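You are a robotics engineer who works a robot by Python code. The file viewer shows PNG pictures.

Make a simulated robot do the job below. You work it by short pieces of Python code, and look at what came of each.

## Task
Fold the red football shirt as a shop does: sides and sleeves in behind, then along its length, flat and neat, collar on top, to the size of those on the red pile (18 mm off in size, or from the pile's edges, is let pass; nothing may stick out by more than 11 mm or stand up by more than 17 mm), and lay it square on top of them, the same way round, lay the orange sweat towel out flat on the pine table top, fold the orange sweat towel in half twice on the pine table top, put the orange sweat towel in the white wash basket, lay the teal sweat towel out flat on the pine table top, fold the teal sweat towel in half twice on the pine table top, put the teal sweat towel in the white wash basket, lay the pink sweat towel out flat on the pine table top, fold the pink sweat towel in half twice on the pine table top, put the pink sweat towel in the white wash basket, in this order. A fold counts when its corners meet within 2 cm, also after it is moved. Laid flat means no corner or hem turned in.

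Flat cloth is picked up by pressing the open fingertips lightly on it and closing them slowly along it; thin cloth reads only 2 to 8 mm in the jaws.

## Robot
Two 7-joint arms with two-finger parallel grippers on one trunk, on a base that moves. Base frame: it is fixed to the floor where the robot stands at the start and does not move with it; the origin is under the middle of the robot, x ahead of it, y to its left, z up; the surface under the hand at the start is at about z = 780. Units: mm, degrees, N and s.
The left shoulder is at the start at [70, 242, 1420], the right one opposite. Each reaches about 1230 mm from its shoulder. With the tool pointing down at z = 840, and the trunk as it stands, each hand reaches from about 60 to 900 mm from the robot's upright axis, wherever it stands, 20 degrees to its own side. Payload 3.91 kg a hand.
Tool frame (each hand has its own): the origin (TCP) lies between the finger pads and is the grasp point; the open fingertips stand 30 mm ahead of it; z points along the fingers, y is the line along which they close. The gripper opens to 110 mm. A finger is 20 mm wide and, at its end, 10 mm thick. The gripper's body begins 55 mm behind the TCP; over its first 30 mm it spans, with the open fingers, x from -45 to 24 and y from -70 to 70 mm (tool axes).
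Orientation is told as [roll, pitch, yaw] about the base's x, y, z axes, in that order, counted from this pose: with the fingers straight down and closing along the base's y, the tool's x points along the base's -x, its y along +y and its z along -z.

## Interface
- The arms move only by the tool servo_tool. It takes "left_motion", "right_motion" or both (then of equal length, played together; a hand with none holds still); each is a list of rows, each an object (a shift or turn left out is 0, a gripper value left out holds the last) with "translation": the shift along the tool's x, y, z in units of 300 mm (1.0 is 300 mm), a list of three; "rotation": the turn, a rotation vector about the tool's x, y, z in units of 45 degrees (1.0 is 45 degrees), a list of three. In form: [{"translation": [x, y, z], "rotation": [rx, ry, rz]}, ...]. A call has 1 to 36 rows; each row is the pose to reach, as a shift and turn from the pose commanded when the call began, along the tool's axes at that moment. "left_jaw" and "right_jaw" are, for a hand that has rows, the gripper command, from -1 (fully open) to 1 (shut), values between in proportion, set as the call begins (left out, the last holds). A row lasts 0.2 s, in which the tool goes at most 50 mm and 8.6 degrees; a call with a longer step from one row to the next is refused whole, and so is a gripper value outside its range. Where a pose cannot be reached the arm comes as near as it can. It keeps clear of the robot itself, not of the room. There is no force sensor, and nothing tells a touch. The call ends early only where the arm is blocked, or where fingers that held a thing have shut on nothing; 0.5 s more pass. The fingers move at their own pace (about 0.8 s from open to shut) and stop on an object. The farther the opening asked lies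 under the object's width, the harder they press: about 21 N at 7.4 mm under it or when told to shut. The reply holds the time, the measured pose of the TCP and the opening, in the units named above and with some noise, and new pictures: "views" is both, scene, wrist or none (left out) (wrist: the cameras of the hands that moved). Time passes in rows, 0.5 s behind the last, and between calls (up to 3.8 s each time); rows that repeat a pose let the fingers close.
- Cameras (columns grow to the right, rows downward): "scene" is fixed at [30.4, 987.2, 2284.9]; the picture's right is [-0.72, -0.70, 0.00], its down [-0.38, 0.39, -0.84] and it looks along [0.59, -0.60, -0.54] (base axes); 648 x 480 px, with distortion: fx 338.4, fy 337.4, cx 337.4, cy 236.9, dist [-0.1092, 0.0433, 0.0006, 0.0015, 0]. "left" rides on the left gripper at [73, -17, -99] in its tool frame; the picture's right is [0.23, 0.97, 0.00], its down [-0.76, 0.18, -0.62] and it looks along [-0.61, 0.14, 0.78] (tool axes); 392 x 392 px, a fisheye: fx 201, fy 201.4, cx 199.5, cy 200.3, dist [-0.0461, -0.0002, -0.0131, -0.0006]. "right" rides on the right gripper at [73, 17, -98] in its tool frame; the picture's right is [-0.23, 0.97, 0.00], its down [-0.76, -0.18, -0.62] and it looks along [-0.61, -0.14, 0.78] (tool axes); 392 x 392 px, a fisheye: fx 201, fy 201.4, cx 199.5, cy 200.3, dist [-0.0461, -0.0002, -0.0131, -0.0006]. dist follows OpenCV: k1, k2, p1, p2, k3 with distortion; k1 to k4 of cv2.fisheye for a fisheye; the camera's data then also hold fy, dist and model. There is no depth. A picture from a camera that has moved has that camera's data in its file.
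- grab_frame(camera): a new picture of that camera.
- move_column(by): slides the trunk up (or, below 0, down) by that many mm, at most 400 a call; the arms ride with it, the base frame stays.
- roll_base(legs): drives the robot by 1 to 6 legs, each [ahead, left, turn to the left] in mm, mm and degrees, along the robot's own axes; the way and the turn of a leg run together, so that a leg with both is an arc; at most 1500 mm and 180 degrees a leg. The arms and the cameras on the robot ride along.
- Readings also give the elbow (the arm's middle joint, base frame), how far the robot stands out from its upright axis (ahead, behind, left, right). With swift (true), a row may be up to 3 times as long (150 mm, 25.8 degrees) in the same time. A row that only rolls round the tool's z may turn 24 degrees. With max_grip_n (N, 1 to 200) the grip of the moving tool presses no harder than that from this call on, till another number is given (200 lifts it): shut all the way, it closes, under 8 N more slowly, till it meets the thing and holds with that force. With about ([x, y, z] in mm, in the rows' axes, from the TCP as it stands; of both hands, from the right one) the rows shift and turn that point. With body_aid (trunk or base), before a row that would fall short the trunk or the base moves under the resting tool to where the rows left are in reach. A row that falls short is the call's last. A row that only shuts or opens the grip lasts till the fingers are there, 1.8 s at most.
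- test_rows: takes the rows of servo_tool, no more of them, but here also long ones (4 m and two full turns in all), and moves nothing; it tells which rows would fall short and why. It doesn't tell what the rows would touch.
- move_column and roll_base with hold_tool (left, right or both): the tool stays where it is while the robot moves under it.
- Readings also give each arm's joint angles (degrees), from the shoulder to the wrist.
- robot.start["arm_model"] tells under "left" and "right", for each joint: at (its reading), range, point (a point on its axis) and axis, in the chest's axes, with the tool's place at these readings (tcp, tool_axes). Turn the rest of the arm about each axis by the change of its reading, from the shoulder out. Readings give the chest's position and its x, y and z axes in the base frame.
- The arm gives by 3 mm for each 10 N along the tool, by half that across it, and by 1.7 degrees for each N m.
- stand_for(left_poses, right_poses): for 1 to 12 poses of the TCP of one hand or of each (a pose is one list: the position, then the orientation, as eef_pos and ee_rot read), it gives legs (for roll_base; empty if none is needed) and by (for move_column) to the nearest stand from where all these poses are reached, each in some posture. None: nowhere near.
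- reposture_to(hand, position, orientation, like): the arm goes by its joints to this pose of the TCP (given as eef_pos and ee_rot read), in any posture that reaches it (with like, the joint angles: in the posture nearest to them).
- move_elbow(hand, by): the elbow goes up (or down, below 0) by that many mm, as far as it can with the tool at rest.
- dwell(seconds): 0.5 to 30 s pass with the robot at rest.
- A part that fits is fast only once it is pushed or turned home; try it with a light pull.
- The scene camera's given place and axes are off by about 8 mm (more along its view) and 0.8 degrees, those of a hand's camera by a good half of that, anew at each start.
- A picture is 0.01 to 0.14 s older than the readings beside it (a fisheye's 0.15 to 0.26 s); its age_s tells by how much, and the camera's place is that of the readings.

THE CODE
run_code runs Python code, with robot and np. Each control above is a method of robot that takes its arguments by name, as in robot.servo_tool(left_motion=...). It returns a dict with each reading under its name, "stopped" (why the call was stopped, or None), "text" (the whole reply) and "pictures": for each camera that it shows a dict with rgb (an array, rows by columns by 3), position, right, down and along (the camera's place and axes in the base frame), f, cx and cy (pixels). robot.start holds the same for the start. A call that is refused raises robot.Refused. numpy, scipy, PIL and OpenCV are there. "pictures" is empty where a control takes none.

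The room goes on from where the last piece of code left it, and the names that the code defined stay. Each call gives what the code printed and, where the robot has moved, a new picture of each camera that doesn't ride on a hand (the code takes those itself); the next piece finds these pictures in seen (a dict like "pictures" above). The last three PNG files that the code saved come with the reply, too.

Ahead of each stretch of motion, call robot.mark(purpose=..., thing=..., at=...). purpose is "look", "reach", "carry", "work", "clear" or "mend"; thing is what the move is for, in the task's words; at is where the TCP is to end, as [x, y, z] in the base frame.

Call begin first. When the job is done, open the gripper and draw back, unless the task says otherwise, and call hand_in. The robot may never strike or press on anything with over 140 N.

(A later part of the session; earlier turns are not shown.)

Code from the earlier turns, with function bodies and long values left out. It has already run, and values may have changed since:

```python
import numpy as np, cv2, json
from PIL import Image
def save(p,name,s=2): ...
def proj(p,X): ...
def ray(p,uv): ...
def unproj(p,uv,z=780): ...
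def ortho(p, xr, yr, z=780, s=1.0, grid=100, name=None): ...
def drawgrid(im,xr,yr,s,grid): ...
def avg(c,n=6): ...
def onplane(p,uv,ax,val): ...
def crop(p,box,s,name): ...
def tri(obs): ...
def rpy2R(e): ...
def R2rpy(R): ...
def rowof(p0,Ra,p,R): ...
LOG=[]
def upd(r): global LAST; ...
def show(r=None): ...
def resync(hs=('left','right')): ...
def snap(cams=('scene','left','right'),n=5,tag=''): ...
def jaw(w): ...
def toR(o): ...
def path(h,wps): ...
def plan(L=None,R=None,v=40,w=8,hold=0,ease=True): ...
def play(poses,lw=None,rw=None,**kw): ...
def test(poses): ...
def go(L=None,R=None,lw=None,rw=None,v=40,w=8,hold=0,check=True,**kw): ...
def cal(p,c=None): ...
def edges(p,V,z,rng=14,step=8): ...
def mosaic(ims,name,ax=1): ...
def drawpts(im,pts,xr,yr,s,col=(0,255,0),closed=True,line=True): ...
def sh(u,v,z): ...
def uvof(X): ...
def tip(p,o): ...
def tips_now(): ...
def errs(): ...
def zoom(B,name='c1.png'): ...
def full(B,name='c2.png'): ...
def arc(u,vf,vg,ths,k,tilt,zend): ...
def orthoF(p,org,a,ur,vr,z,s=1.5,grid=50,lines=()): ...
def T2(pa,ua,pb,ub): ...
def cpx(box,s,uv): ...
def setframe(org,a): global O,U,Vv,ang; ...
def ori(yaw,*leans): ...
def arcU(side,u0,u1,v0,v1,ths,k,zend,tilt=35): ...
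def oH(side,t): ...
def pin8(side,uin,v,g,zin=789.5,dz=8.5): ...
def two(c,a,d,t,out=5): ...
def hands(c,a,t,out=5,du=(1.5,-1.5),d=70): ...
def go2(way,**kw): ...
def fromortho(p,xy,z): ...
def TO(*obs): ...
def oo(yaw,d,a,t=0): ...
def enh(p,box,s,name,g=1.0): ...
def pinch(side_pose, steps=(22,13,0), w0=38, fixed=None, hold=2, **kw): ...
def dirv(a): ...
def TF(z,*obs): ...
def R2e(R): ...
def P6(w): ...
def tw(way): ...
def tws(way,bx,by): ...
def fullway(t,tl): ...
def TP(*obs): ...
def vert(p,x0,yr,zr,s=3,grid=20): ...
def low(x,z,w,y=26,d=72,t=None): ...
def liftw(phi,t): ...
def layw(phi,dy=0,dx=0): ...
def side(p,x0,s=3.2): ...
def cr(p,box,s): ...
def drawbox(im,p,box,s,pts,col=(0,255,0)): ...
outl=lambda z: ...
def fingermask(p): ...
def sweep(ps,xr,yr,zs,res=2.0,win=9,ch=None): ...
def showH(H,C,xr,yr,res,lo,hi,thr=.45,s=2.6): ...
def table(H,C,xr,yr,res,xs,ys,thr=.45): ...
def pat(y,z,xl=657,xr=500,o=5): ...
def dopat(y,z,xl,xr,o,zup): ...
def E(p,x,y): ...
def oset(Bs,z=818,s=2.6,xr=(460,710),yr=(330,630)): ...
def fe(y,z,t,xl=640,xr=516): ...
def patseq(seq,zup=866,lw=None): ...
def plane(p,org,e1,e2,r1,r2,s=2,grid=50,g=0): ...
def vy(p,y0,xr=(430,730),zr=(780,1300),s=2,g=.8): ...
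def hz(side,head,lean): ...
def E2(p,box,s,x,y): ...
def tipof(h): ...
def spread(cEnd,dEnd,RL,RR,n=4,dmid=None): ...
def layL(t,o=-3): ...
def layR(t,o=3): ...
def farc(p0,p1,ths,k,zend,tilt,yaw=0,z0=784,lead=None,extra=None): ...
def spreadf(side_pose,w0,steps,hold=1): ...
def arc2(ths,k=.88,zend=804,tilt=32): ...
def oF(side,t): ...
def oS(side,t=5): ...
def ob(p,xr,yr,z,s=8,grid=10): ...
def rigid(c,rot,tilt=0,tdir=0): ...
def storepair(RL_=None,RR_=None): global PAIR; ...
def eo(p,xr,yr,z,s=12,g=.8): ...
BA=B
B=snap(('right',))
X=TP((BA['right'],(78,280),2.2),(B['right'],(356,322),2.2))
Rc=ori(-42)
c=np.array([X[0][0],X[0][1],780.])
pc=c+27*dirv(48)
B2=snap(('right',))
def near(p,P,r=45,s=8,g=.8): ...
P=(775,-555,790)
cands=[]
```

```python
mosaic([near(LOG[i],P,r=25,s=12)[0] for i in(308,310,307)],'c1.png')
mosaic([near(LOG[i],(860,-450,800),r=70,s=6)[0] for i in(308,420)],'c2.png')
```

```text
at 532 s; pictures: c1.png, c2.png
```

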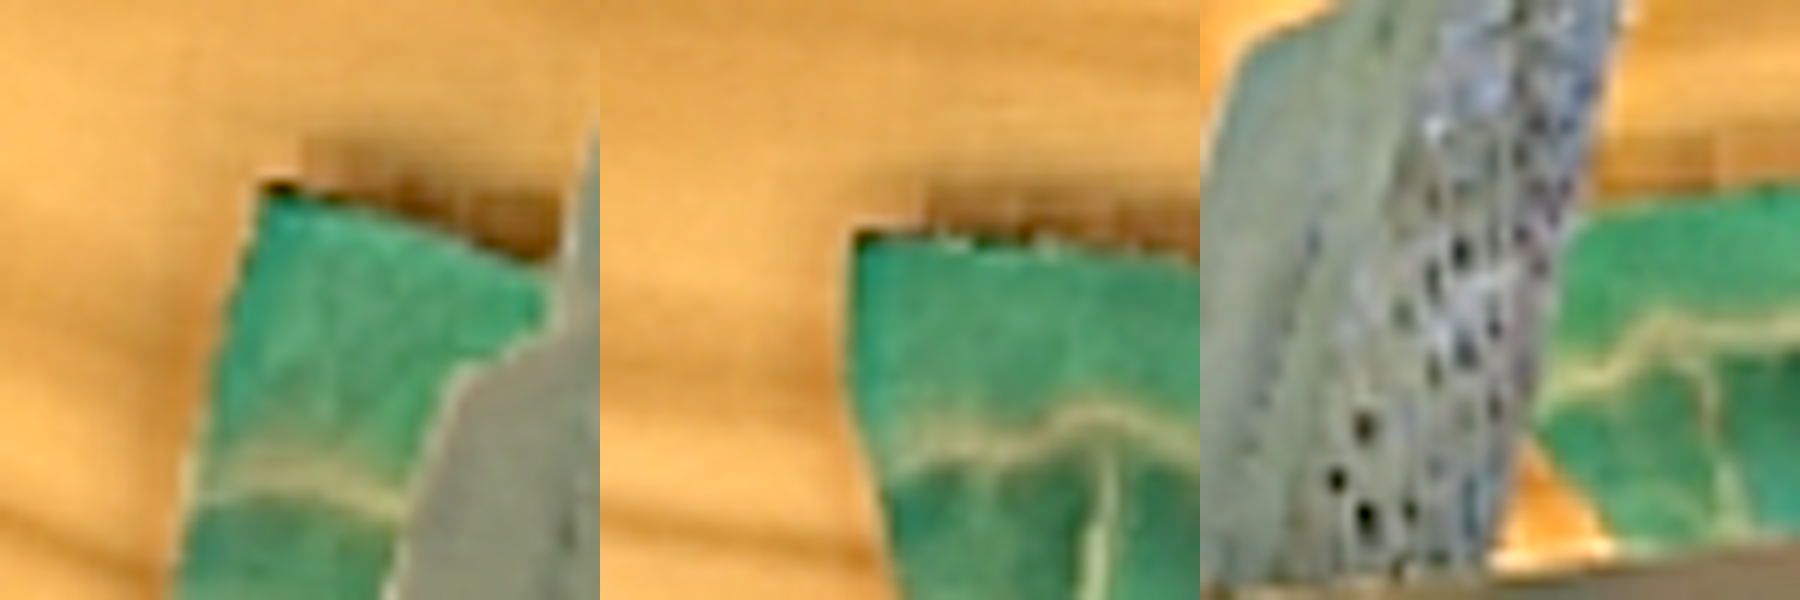

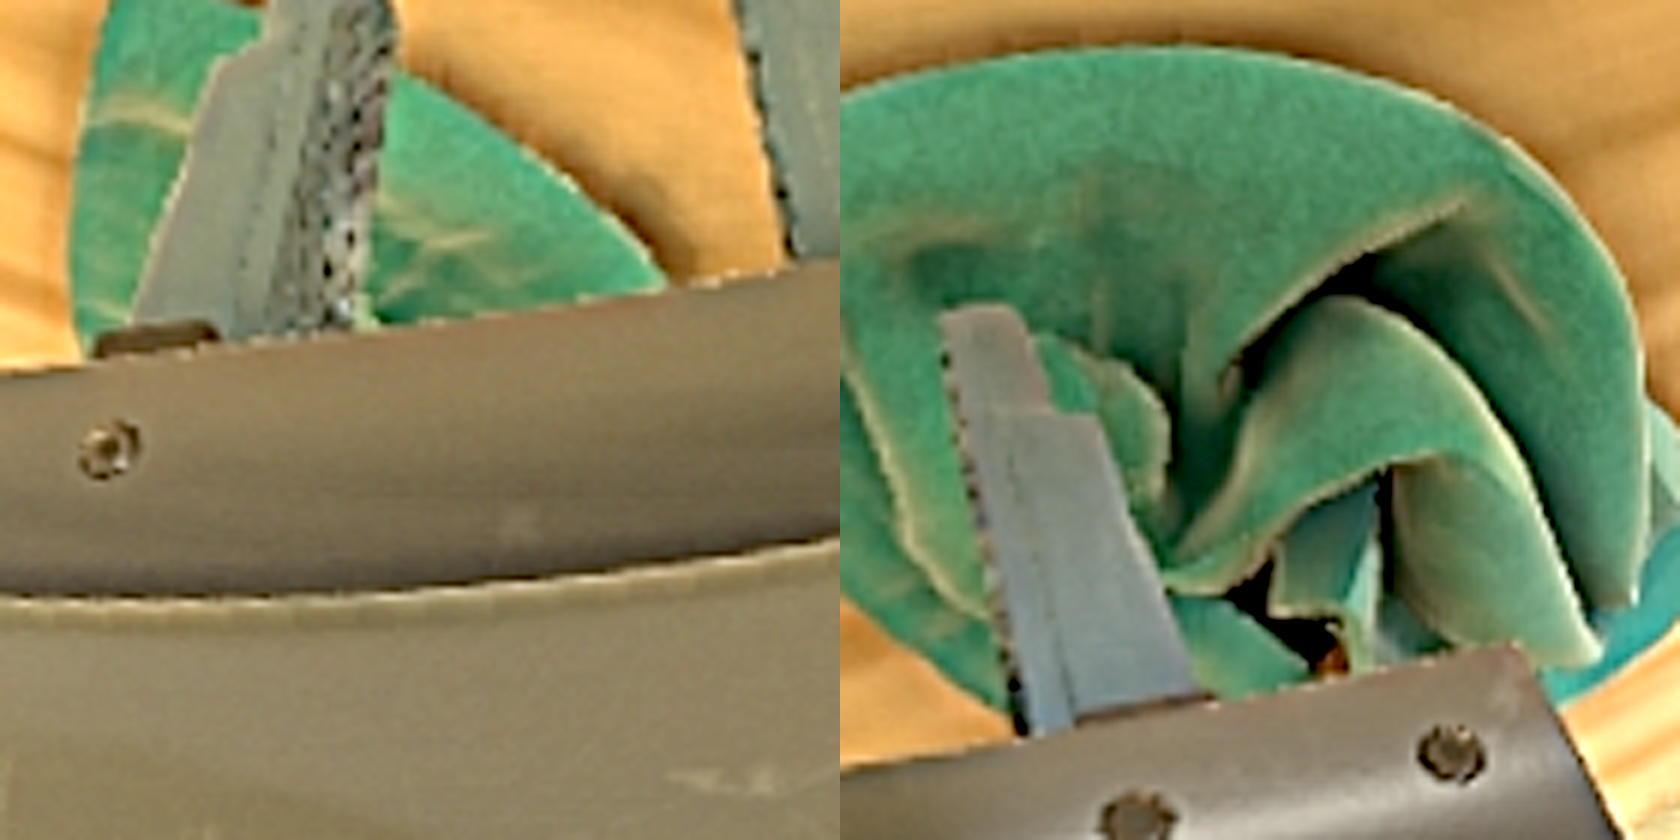

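```python
pc=np.array([762.5,-566,780.])+27*dirv(48)
go(R=[tip(pc,Rc)],v=15); show()
B0=snap(('right',))
pinch({'right':(pc,Rc)},steps=(24,13,0),w0=38,fixed={'right':dirv(48)},hold=1); show()
B1=snap(('right',))
robot.mark(purpose='carry',thing='teal sweat towel: lift it by the corner',at=[580,-150,1290])
p=tipof('right')
go(R=[tip(p+[-3,5,30],Rc),tip(p+[-10,25,90],ori(-35))],v=30); show()
B2=snap(('right',))
mosaic([enh(b['right'],(110,70,290,250),4,None,g=.6) for b in(B0,B1,B2)],'c1.png')
```

```text
left [619.3, 182.4, 1011.0] [0.2, -34.8, -89.9] w 45.4 cmd [ 619.9  181.4 1011.1] [  0.2 -34.8 -89.9] elb [363.0, 710.0, 1288.0] q [76.5, 68.2, -97.7, 129.6, 92.4, -47.4, -35.7]
right [782.0, -544.7, 814.9] [0.1, 0.2, -42.1] w 37.3 cmd [ 780.6 -545.9  810. ] [  0.   0. -42.] elb [358.0, -738.0, 1208.0] q [57.1, 64.9, -83.1, 92.0, 74.8, -67.3, 71.3]
t 533.3 stopped None base [64.1, -21.8, 0.0] chest [74.2, -20.7, 1346.6]
left [619.9, 182.0, 1010.9] [0.1, -34.8, -89.9] w 45.4 cmd [ 619.9  181.4 1011.1] [  0.2 -34.8 -89.9] elb [364.0, 710.0, 1287.0] q [76.5, 68.2, -97.7, 129.5, 92.5, -47.4, -35.8]
right [792.3, -533.3, 814.7] [0.1, -0.1, -42.1] w 7.3 cmd [ 791.9 -533.3  810. ] [  0.   0. -42.] elb [368.0, -731.0, 1203.0] q [57.4, 63.5, -82.9, 91.4, 74.2, -67.9, 72.0]
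t 535.2 stopped None base [64.1, -21.8, 0.0] chest [74.2, -21.2, 1346.4]
left [620.1, 181.5, 1011.1] [0.1, -34.8, -89.9] w 45.4 cmd [ 619.9  181.4 1011.1] [  0.2 -34.8 -89.9] elb [363.0, 710.0, 1287.0] q [76.6, 68.3, -97.7, 129.7, 92.5, -47.5, -35.7]
right [782.1, -507.3, 900.9] [0.1, -0.1, -35.1] w 6.2 cmd [ 781.9 -508.3  900. ] [  0.   0. -35.] elb [356.0, -746.0, 1236.0] q [62.2, 66.8, -81.7, 99.9, 75.8, -74.4, 69.3]
t 536.8 stopped None base [64.1, -21.8, 0.0] chest [75.6, -21.8, 1345.5]
at 537 s; pictures: scene
```

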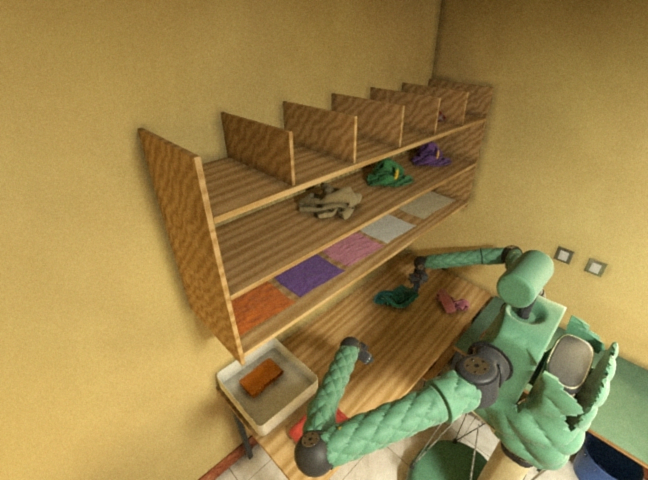

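View /workdir/runs/start0/c1.png

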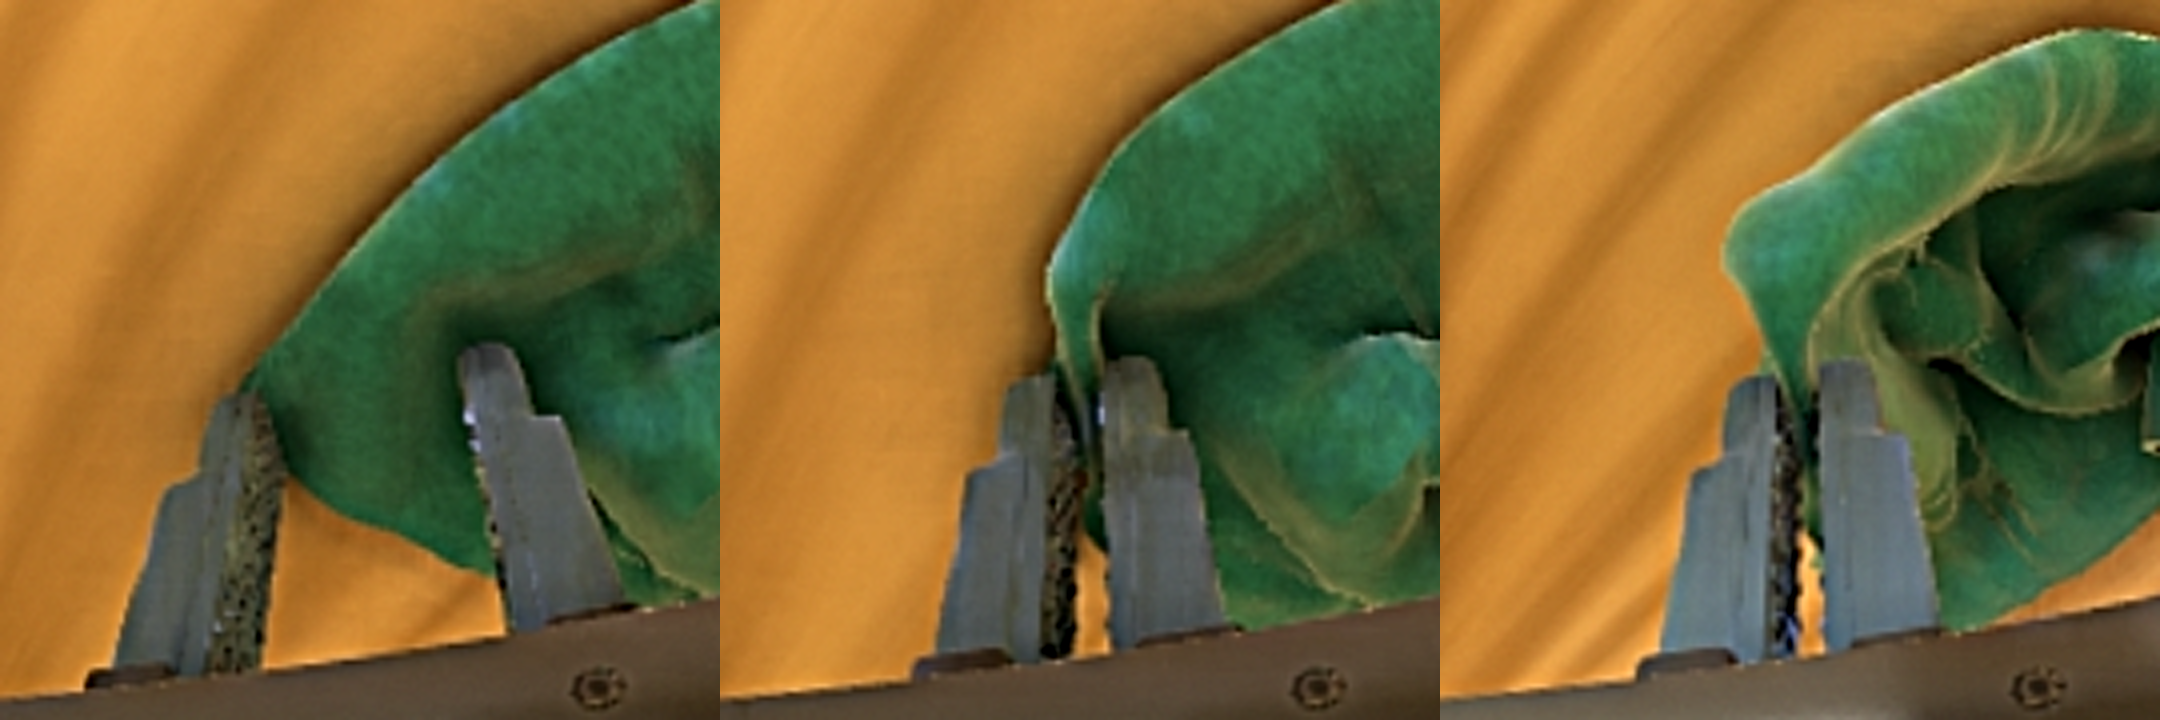

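```python
Rway=[tip((700,-400,970),ori(-10,(-95,12))),tip((615,-260,1110),ori(20,(-95,32))),tip((580,-130,1270),ori(50,(-95,52)))]
Lway=[tip((605,160,990),ori(-90,(90,45))),tip((590,150,995),ori(-90,(90,55))),tip((575,130,1000),ori(-90,(90,65)))]
go(L=Lway,R=Rway,v=42,w=8.4); show()
B=snap(); full(B)
crop(B['scene'],(360,260,480,400),7,'c1.png')
```

```text
left [574.8, 157.9, 1011.8] [0.3, -65.1, -90.3] w 45.4 cmd [ 575.   157.2 1012.7] [ -0. -65. -90.] elb [302.0, 727.0, 1246.0] q [58.0, 72.8, -88.1, 129.6, 130.3, -29.1, -77.5]
right [578.7, -152.5, 1287.7] [36.5, -40.1, 36.1] w 4.9 cmd [ 577.9 -153.6 1288.5] [ 36.3 -40.2  36.3] elb [366.0, -751.0, 1294.0] q [72.7, 67.6, -61.7, 140.0, 108.5, -52.2, 18.2]
t 540.9 stopped None base [64.1, -21.8, 0.0] chest [74.2, -20.5, 1347.2]
at 541 s; pictures: scene, c2.png, c1.png
```

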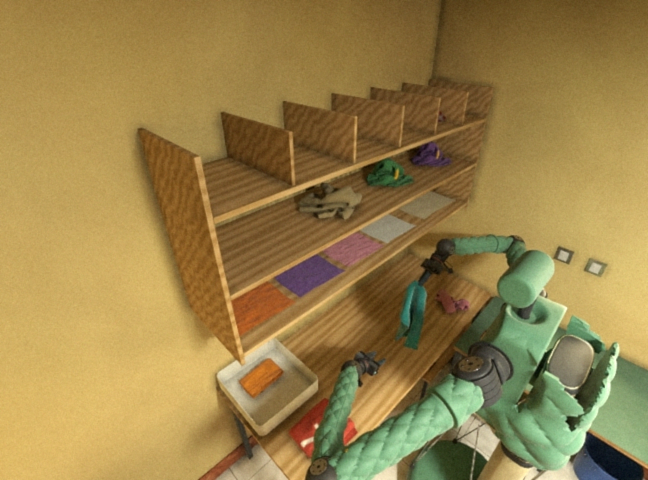

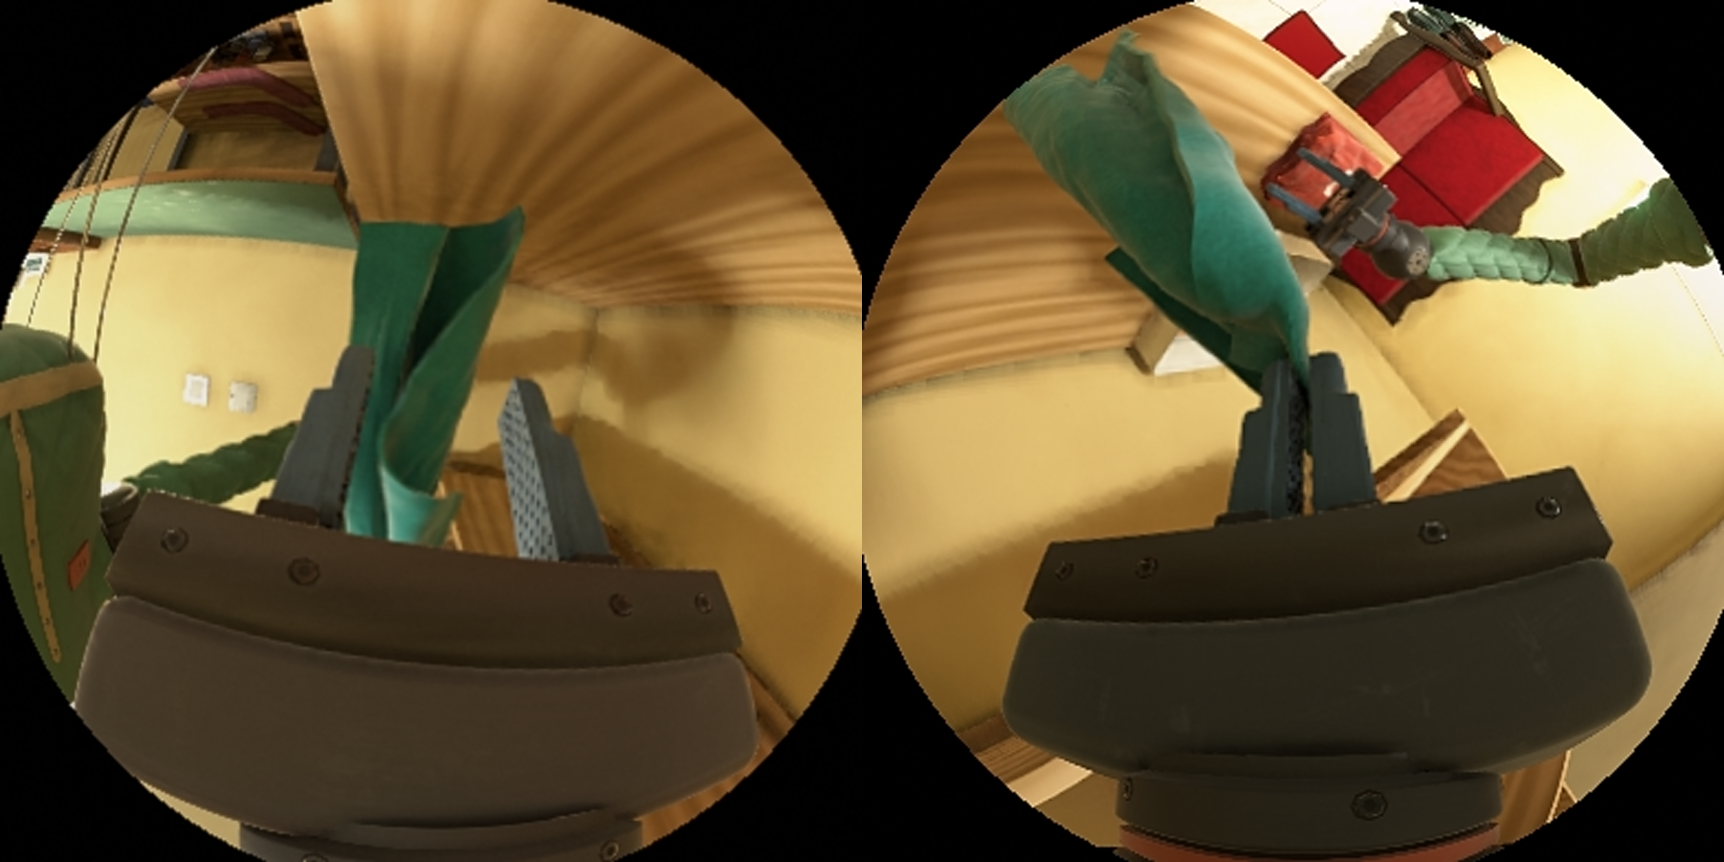

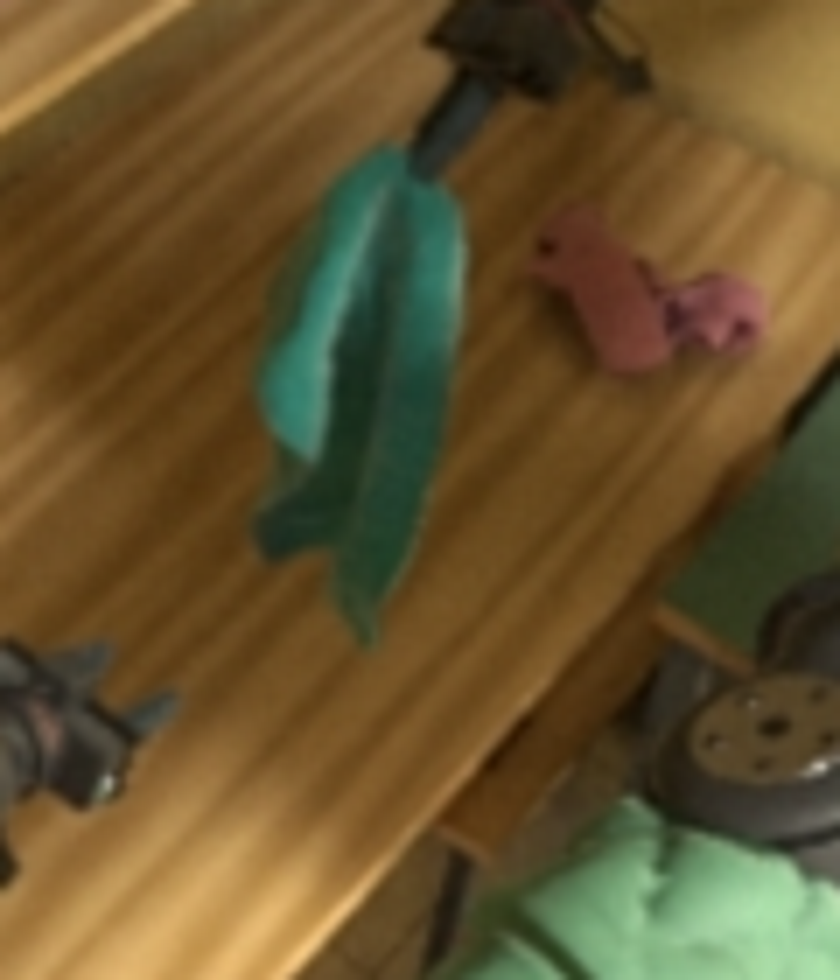

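```python
S=B['scene']
print(TP((B['left'],(358,223),2.2),E2(S,(360,260),7,370,650),(B['right'],(1128-862,32),2.2)))
print(TP((B['left'],(522,207),2.2),E2(S,(360,260),7,268,562)))
print(TP((B['left'],(460,495),2.2),(B['right'],(1108-862,252),2.2)))
mosaic([vy(B['left'],-130,xr=(460,740),zr=(800,1320),s=2),vy(S,-130,xr=(460,740),zr=(800,1320),s=2)],'c1.png')
mosaic([enh(B['left'],(140,80,260,260),6,None),enh(B['right'],(55,10,235,190),6,None)],'c2.png')
```

```text
(array([512.3, -84.7, 891.4]), np.float64(4.6))
(array([ 645.4, -136.4,  831.2]), np.float64(1.1))
(array([ 642.4, -111.9, 1118.9]), np.float64(0.9))
at 541 s; pictures: c1.png, c2.png
```

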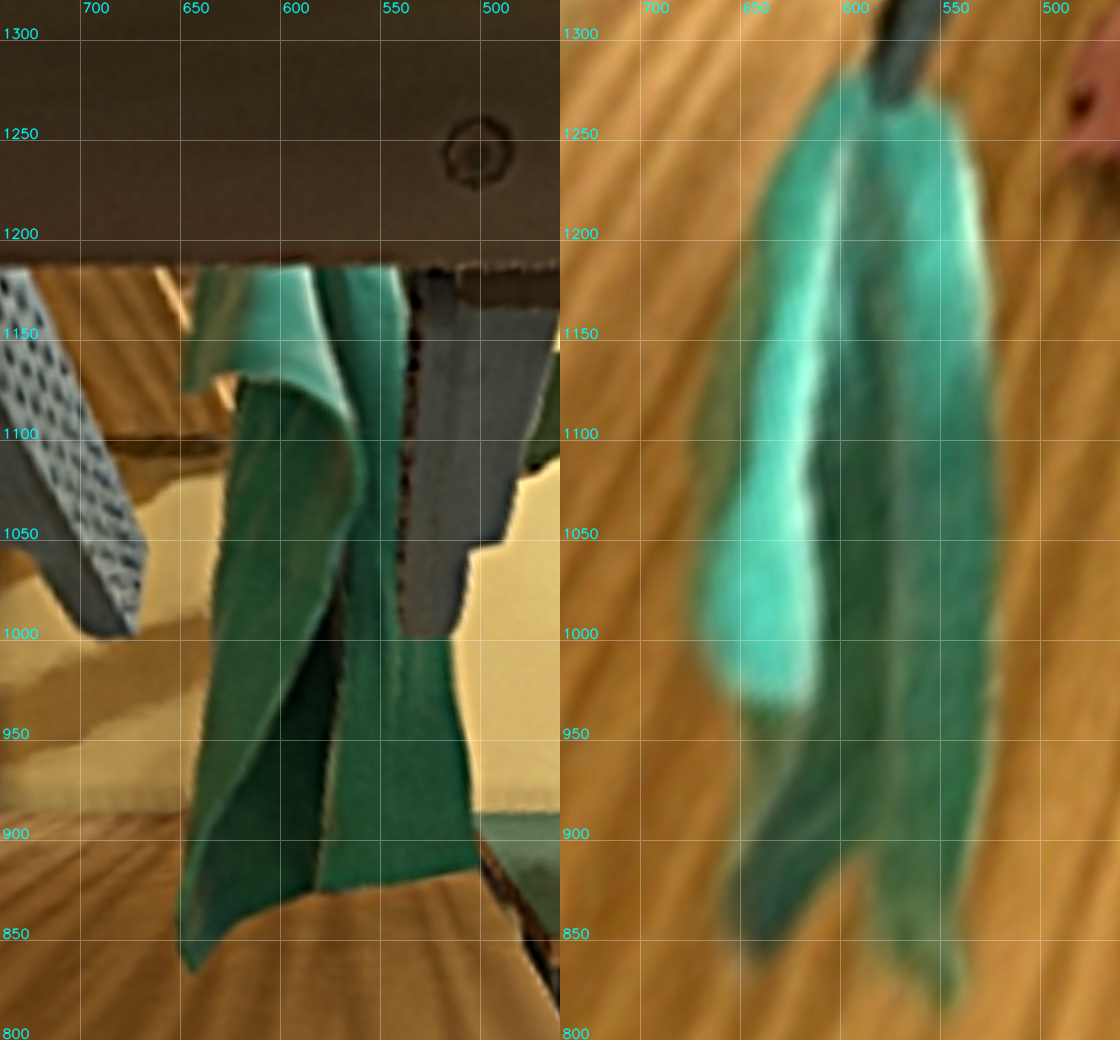

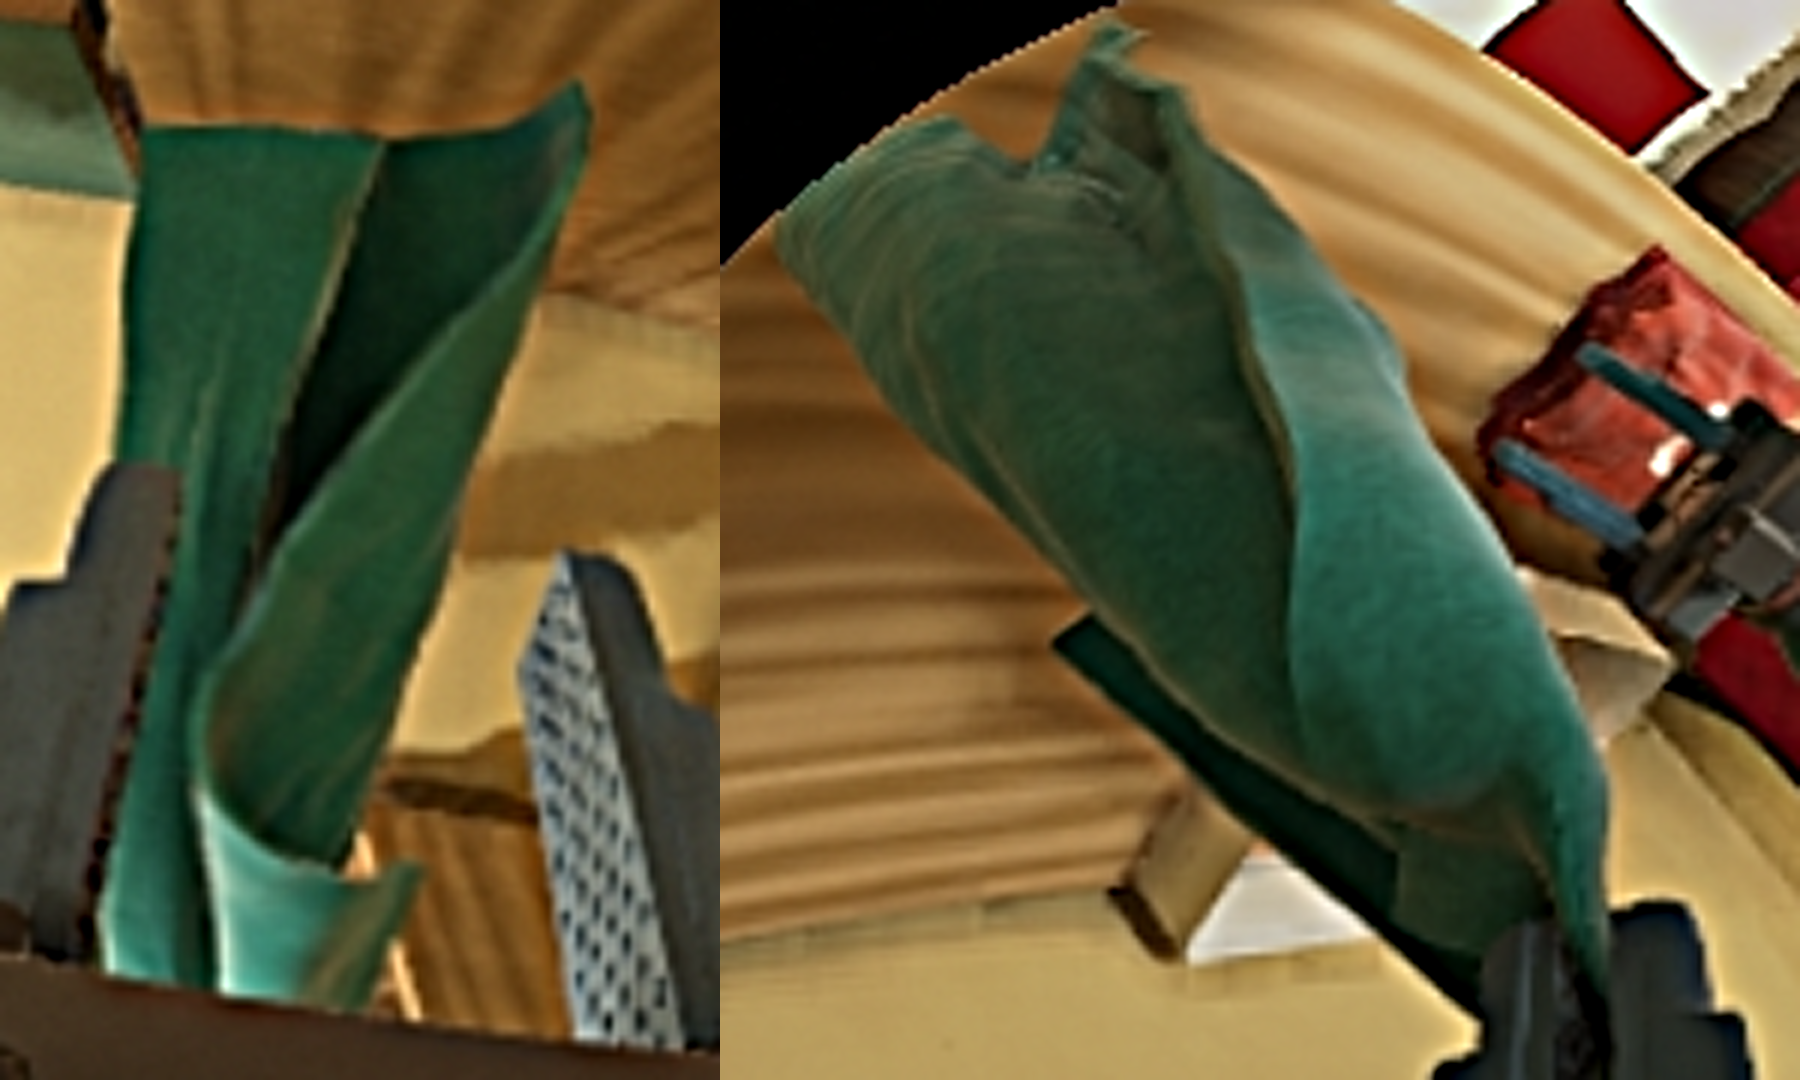

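```python
print(TP((B['left'],(447,227),2.2),E2(S,(360,260),7,335,575)))
print(TP((B['left'],(358,223),2.2),E2(S,(360,260),7,370,650)))
print(TP((B['left'],(358,223),2.2),E2(B['right'],(55,10),6,1140-720,35)))
print(TP((B['left'],(358,223),2.2),E2(B['right'],(55,10),6,1105-720,25)))
for z in(870,890): Image.fromarray(plane(B['right'],[0,0,z],[0,1,0],[1,0,0],(-240,0),(460,700),4,grid=20,g=.8)).save('c%d.png'%(1 if z==870 else 2))
for nm,uv in(('C3',(358,223)),('F',(447,227)),('C2',(522,207))):
    o,d=cal(B['left'])['position'],ray(cal(B['left']),(np.array(uv)+.5)/2.2-.5)
    print(nm,[ (o+d*(y-o[1])/d[1]).round(0) for y in(-60,-100,-140,-180)])
```

```text
(array([ 580.1, -126.3,  875.8]), np.float64(0.1))
(array([509.7, -63.5, 904.3]), np.float64(0.6))
(array([510. , -83.6, 898.5]), np.float64(2.5))
(array([508.9, -98.8, 894.8]), np.float64(2.9))
Traceback (most recent call last):
  File "code195", line 8, in <module>
    print(nm,[ (o+d*(y-o[1])/d[1]).round(0) for y in(-60,-100,-140,-180)])
                             ~^^^
IndexError: index 1 is out of bounds for axis 0 with size 1
at 541 s; pictures: c1.png, c2.png
```

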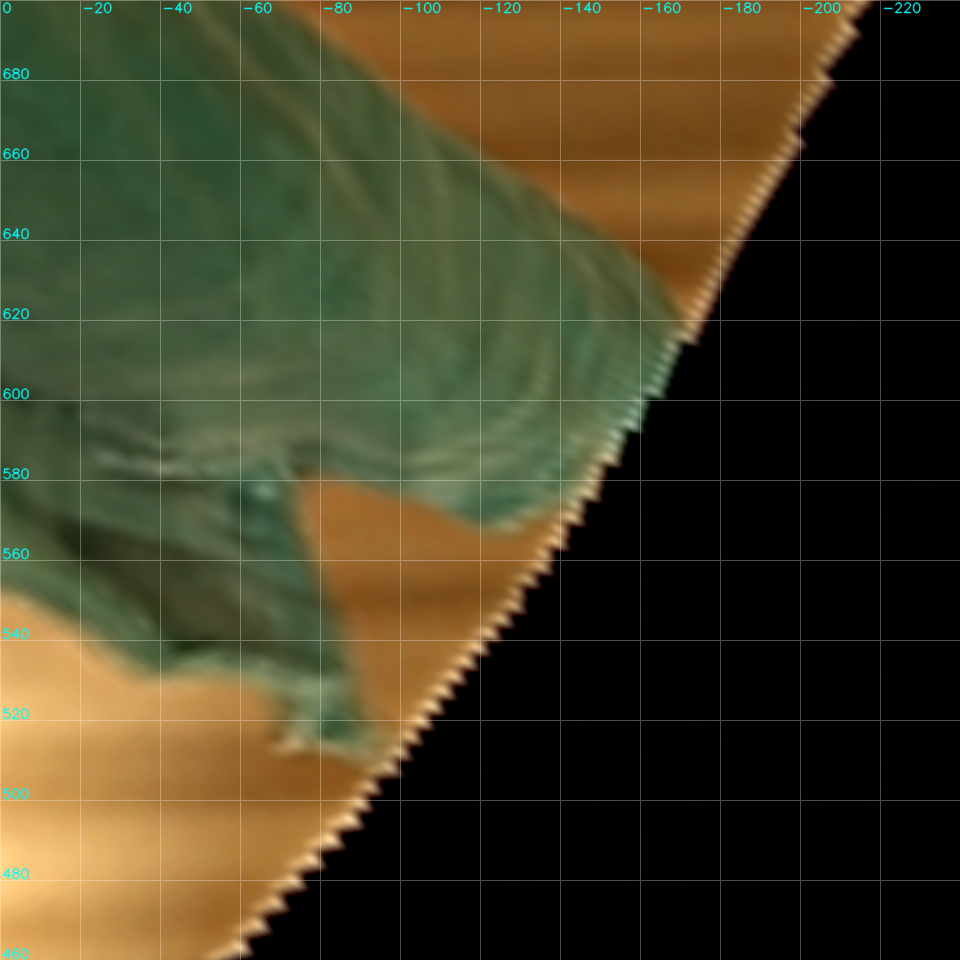

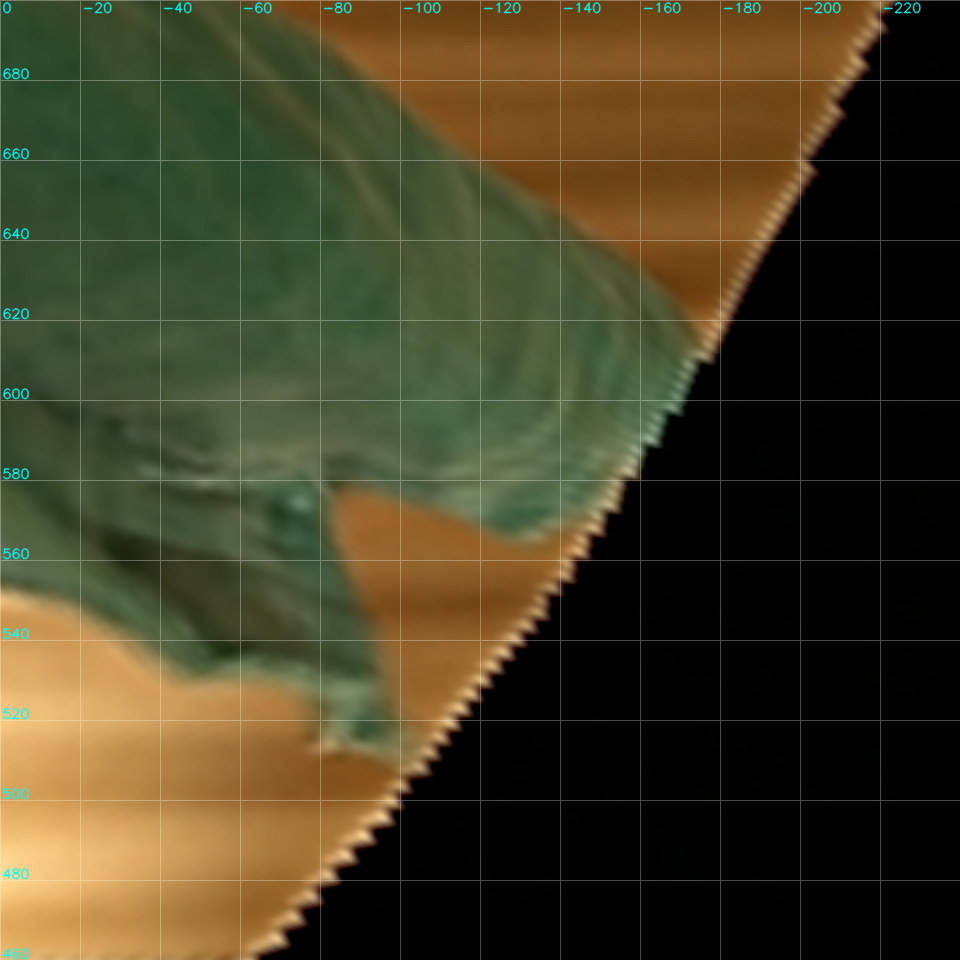

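```python
robot.mark(purpose='reach',thing='teal sweat towel: a hanging corner',at=[560,-20,910])
Rn=tip((615,-115,1278),ori(-25,(-105,48)))
Ln=tip((540,95,950),hz(1,-70,65))
ps=plan([Ln],[Rn],40,8); print(len(ps['left']),test(ps))
go(L=[Ln],R=[Rn],v=40,w=8,hold=3); show()
B=snap(); full(B)
crop(B['scene'],(350,250,470,390),7,'c1.png')
```

```text
10 every row is in reach
left [531.1, 121.6, 961.9] [-0.1, -65.3, -70.0] w 45.4 cmd [530.7 120.5 962.7] [ -0. -65. -70.] elb [383.0, 702.0, 1307.0] q [87.0, 65.4, -134.6, 137.1, 122.9, 12.2, -66.7]
right [609.7, -136.1, 1297.7] [47.3, 7.3, -21.7] w 4.9 cmd [ 609.2 -136.5 1298.1] [ 47.6   7.4 -21.7] elb [404.0, -733.0, 1317.0] q [80.7, 63.7, -67.4, 138.9, 97.5, -54.6, 100.1]
t 544.0 stopped None base [64.1, -21.7, 0.0] chest [74.6, -20.7, 1345.3]
at 544 s; pictures: scene, c2.png, c1.png
```

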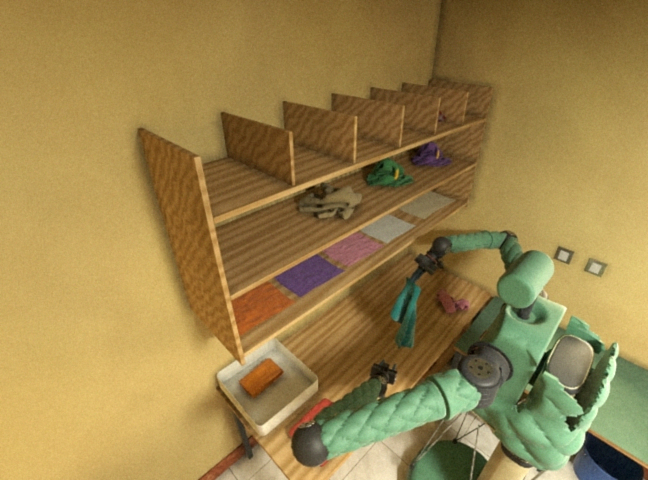

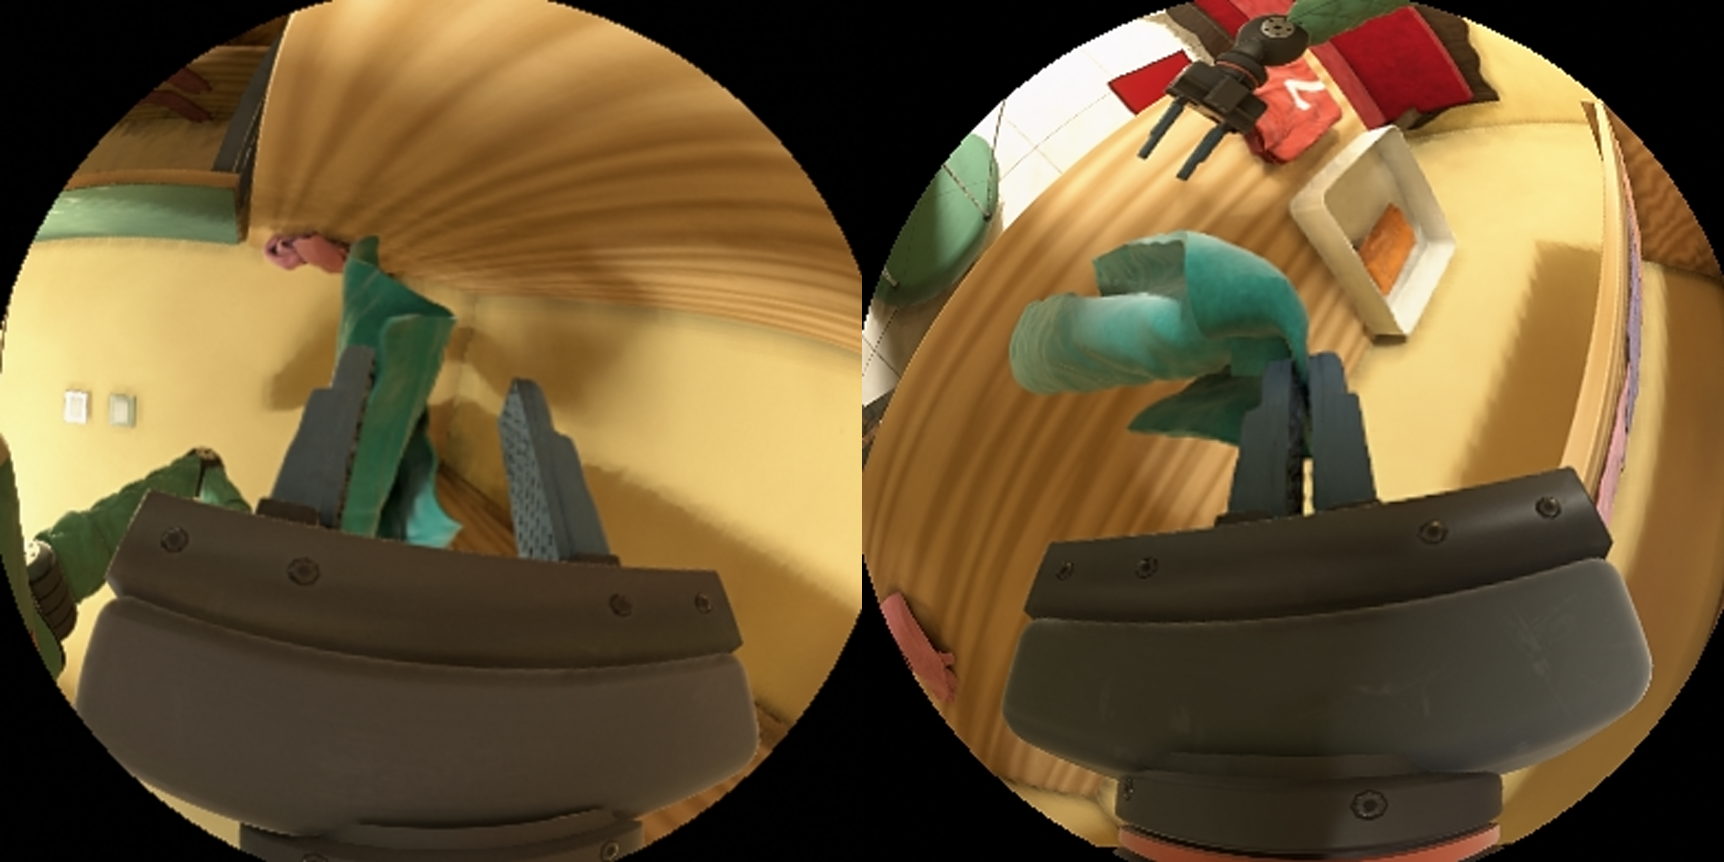

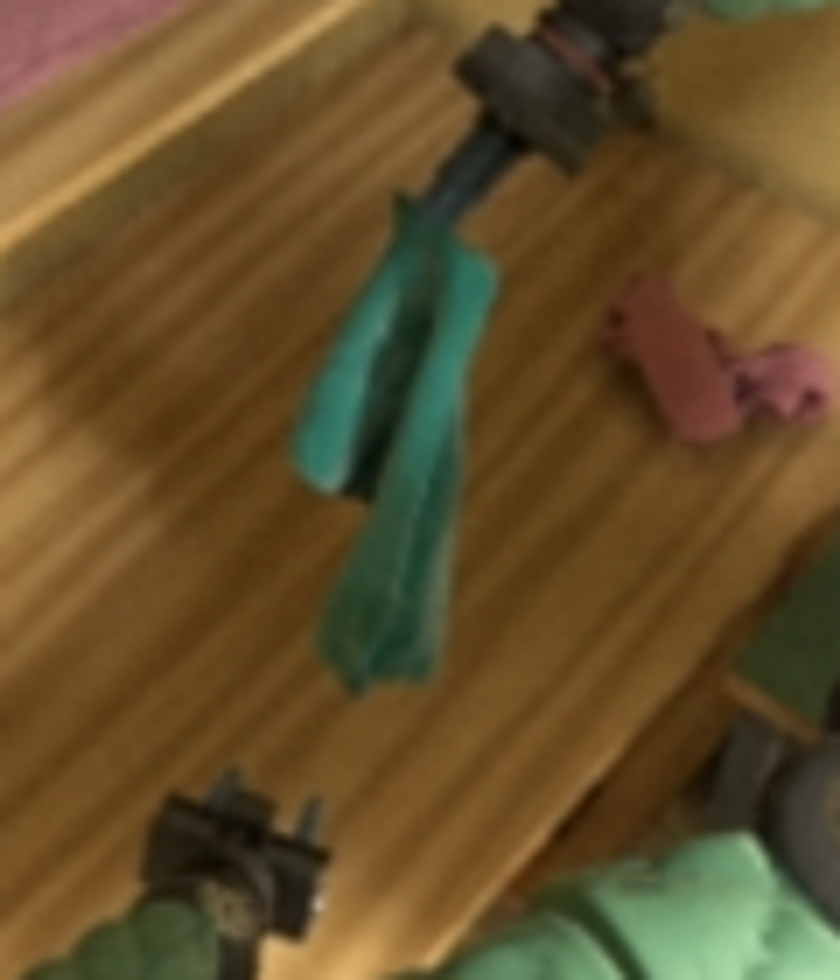

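```python
S=B['scene']
print(TP((B['left'],(385,320),2.2),E2(S,(350,250),7,355,695)))
print(TP((B['left'],(455,318),2.2),E2(S,(350,250),7,318,645)))
print(TP((B['left'],(385,320),2.2),(B['right'],(1094-862,262),2.2)))
mosaic([enh(B['left'],(140,95,230,215),8,None),enh(B['right'],(60,80,180,200),8,None)],'c2.png')
```

```text
(array([556.8, -22.3, 929.7]), np.float64(1.2))
(array([611.3, -49.2, 917.1]), np.float64(1.2))
(array([563. , -31.4, 930.2]), np.float64(3.3))
at 544 s; pictures: c2.png
```

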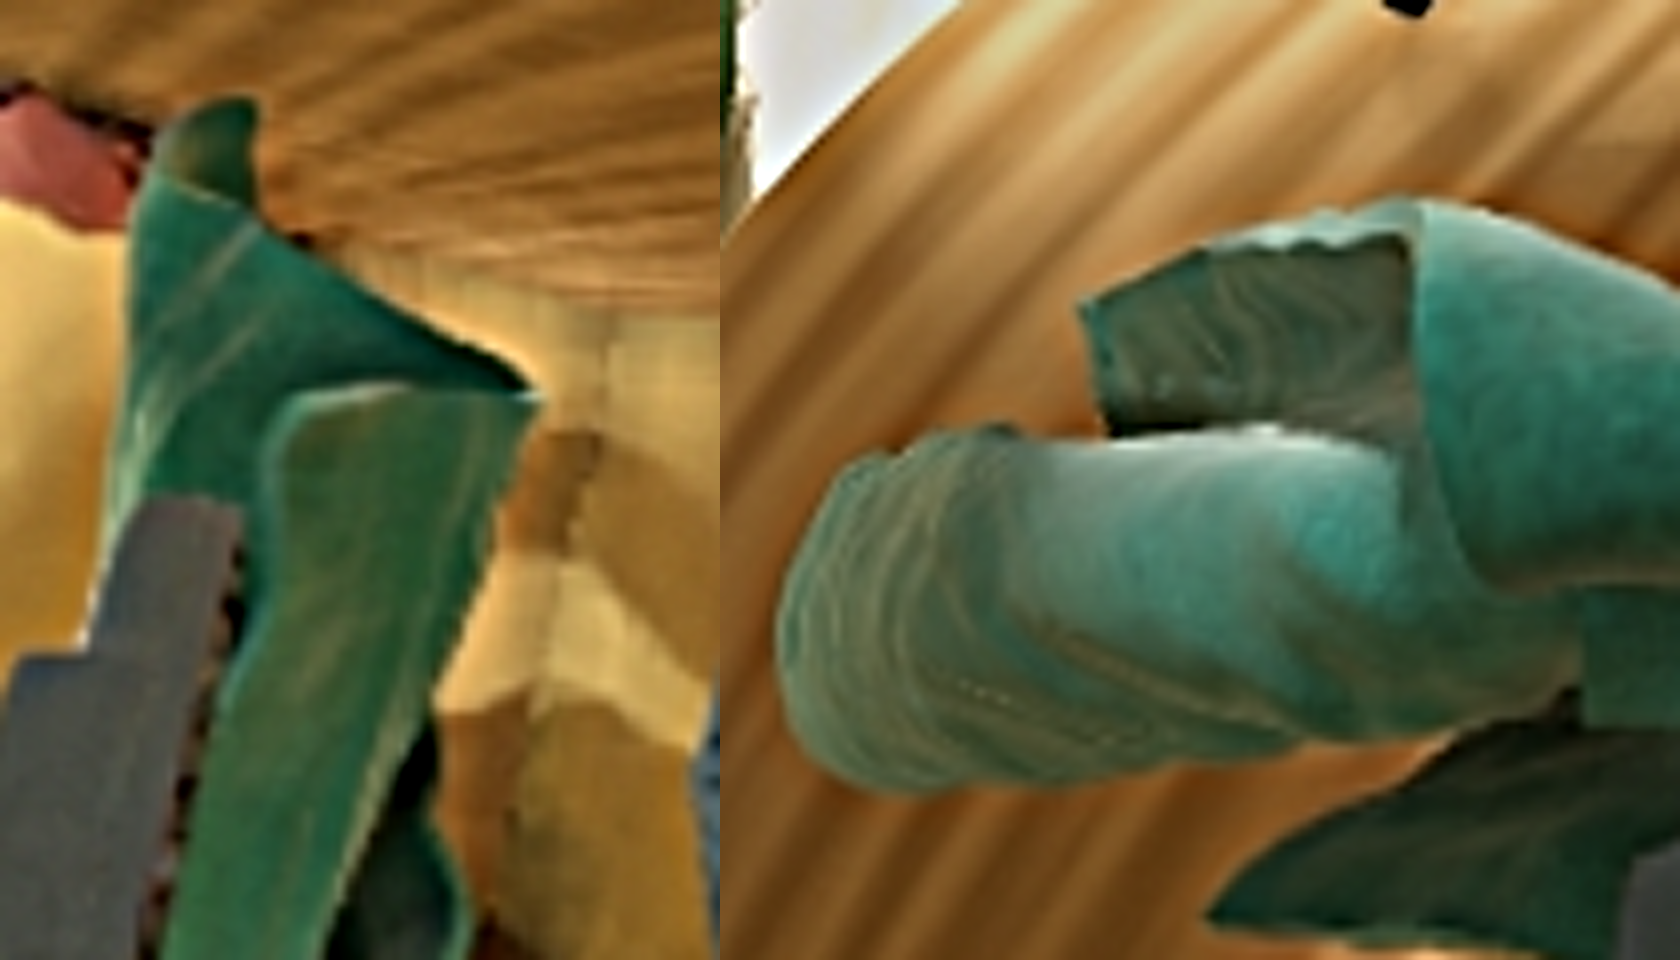

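```python
Image.fromarray(plane(B['right'],[0,0,928],[0,1,0],[1,0,0],(-140,40),(500,680),5,grid=20,g=.8)).save('c1.png')
C3=np.array([559,-26,930.])
for hd in(-25,-35,-45,-55):
    Rg=hz(1,hd,60); d=dirv(hd)
    print(hd,test(plan([tip(C3-45*d+[0,0,25],Rg),tip(C3+22*d+[0,0,10],Rg)],None))[:200])
```

```text
-25 left hand would fall short: row 4, 5, 6, 7, 9 (row 4: joint 4 at its end (1 is at the shoulder); short by 21.0 mm and 8.0 degrees; another posture of the arm reaches the last pose; with body_aid the r
-35 left hand would fall short: row 4, 5, 6, 7, 8 (row 4: joint 4 at its end (1 is at the shoulder); short by 18.0 mm and 6.0 degrees; another posture of the arm reaches the last pose; with body_aid the r
-45 left hand would fall short: row 4 (row 4: joint 4 at its end (1 is at the shoulder); short by 11.0 mm and 3.0 degrees; another posture of the arm reaches the last pose; with body_aid the robot looks f
-55 every row is in reach
at 548 s; pictures: scene, c1.png
```

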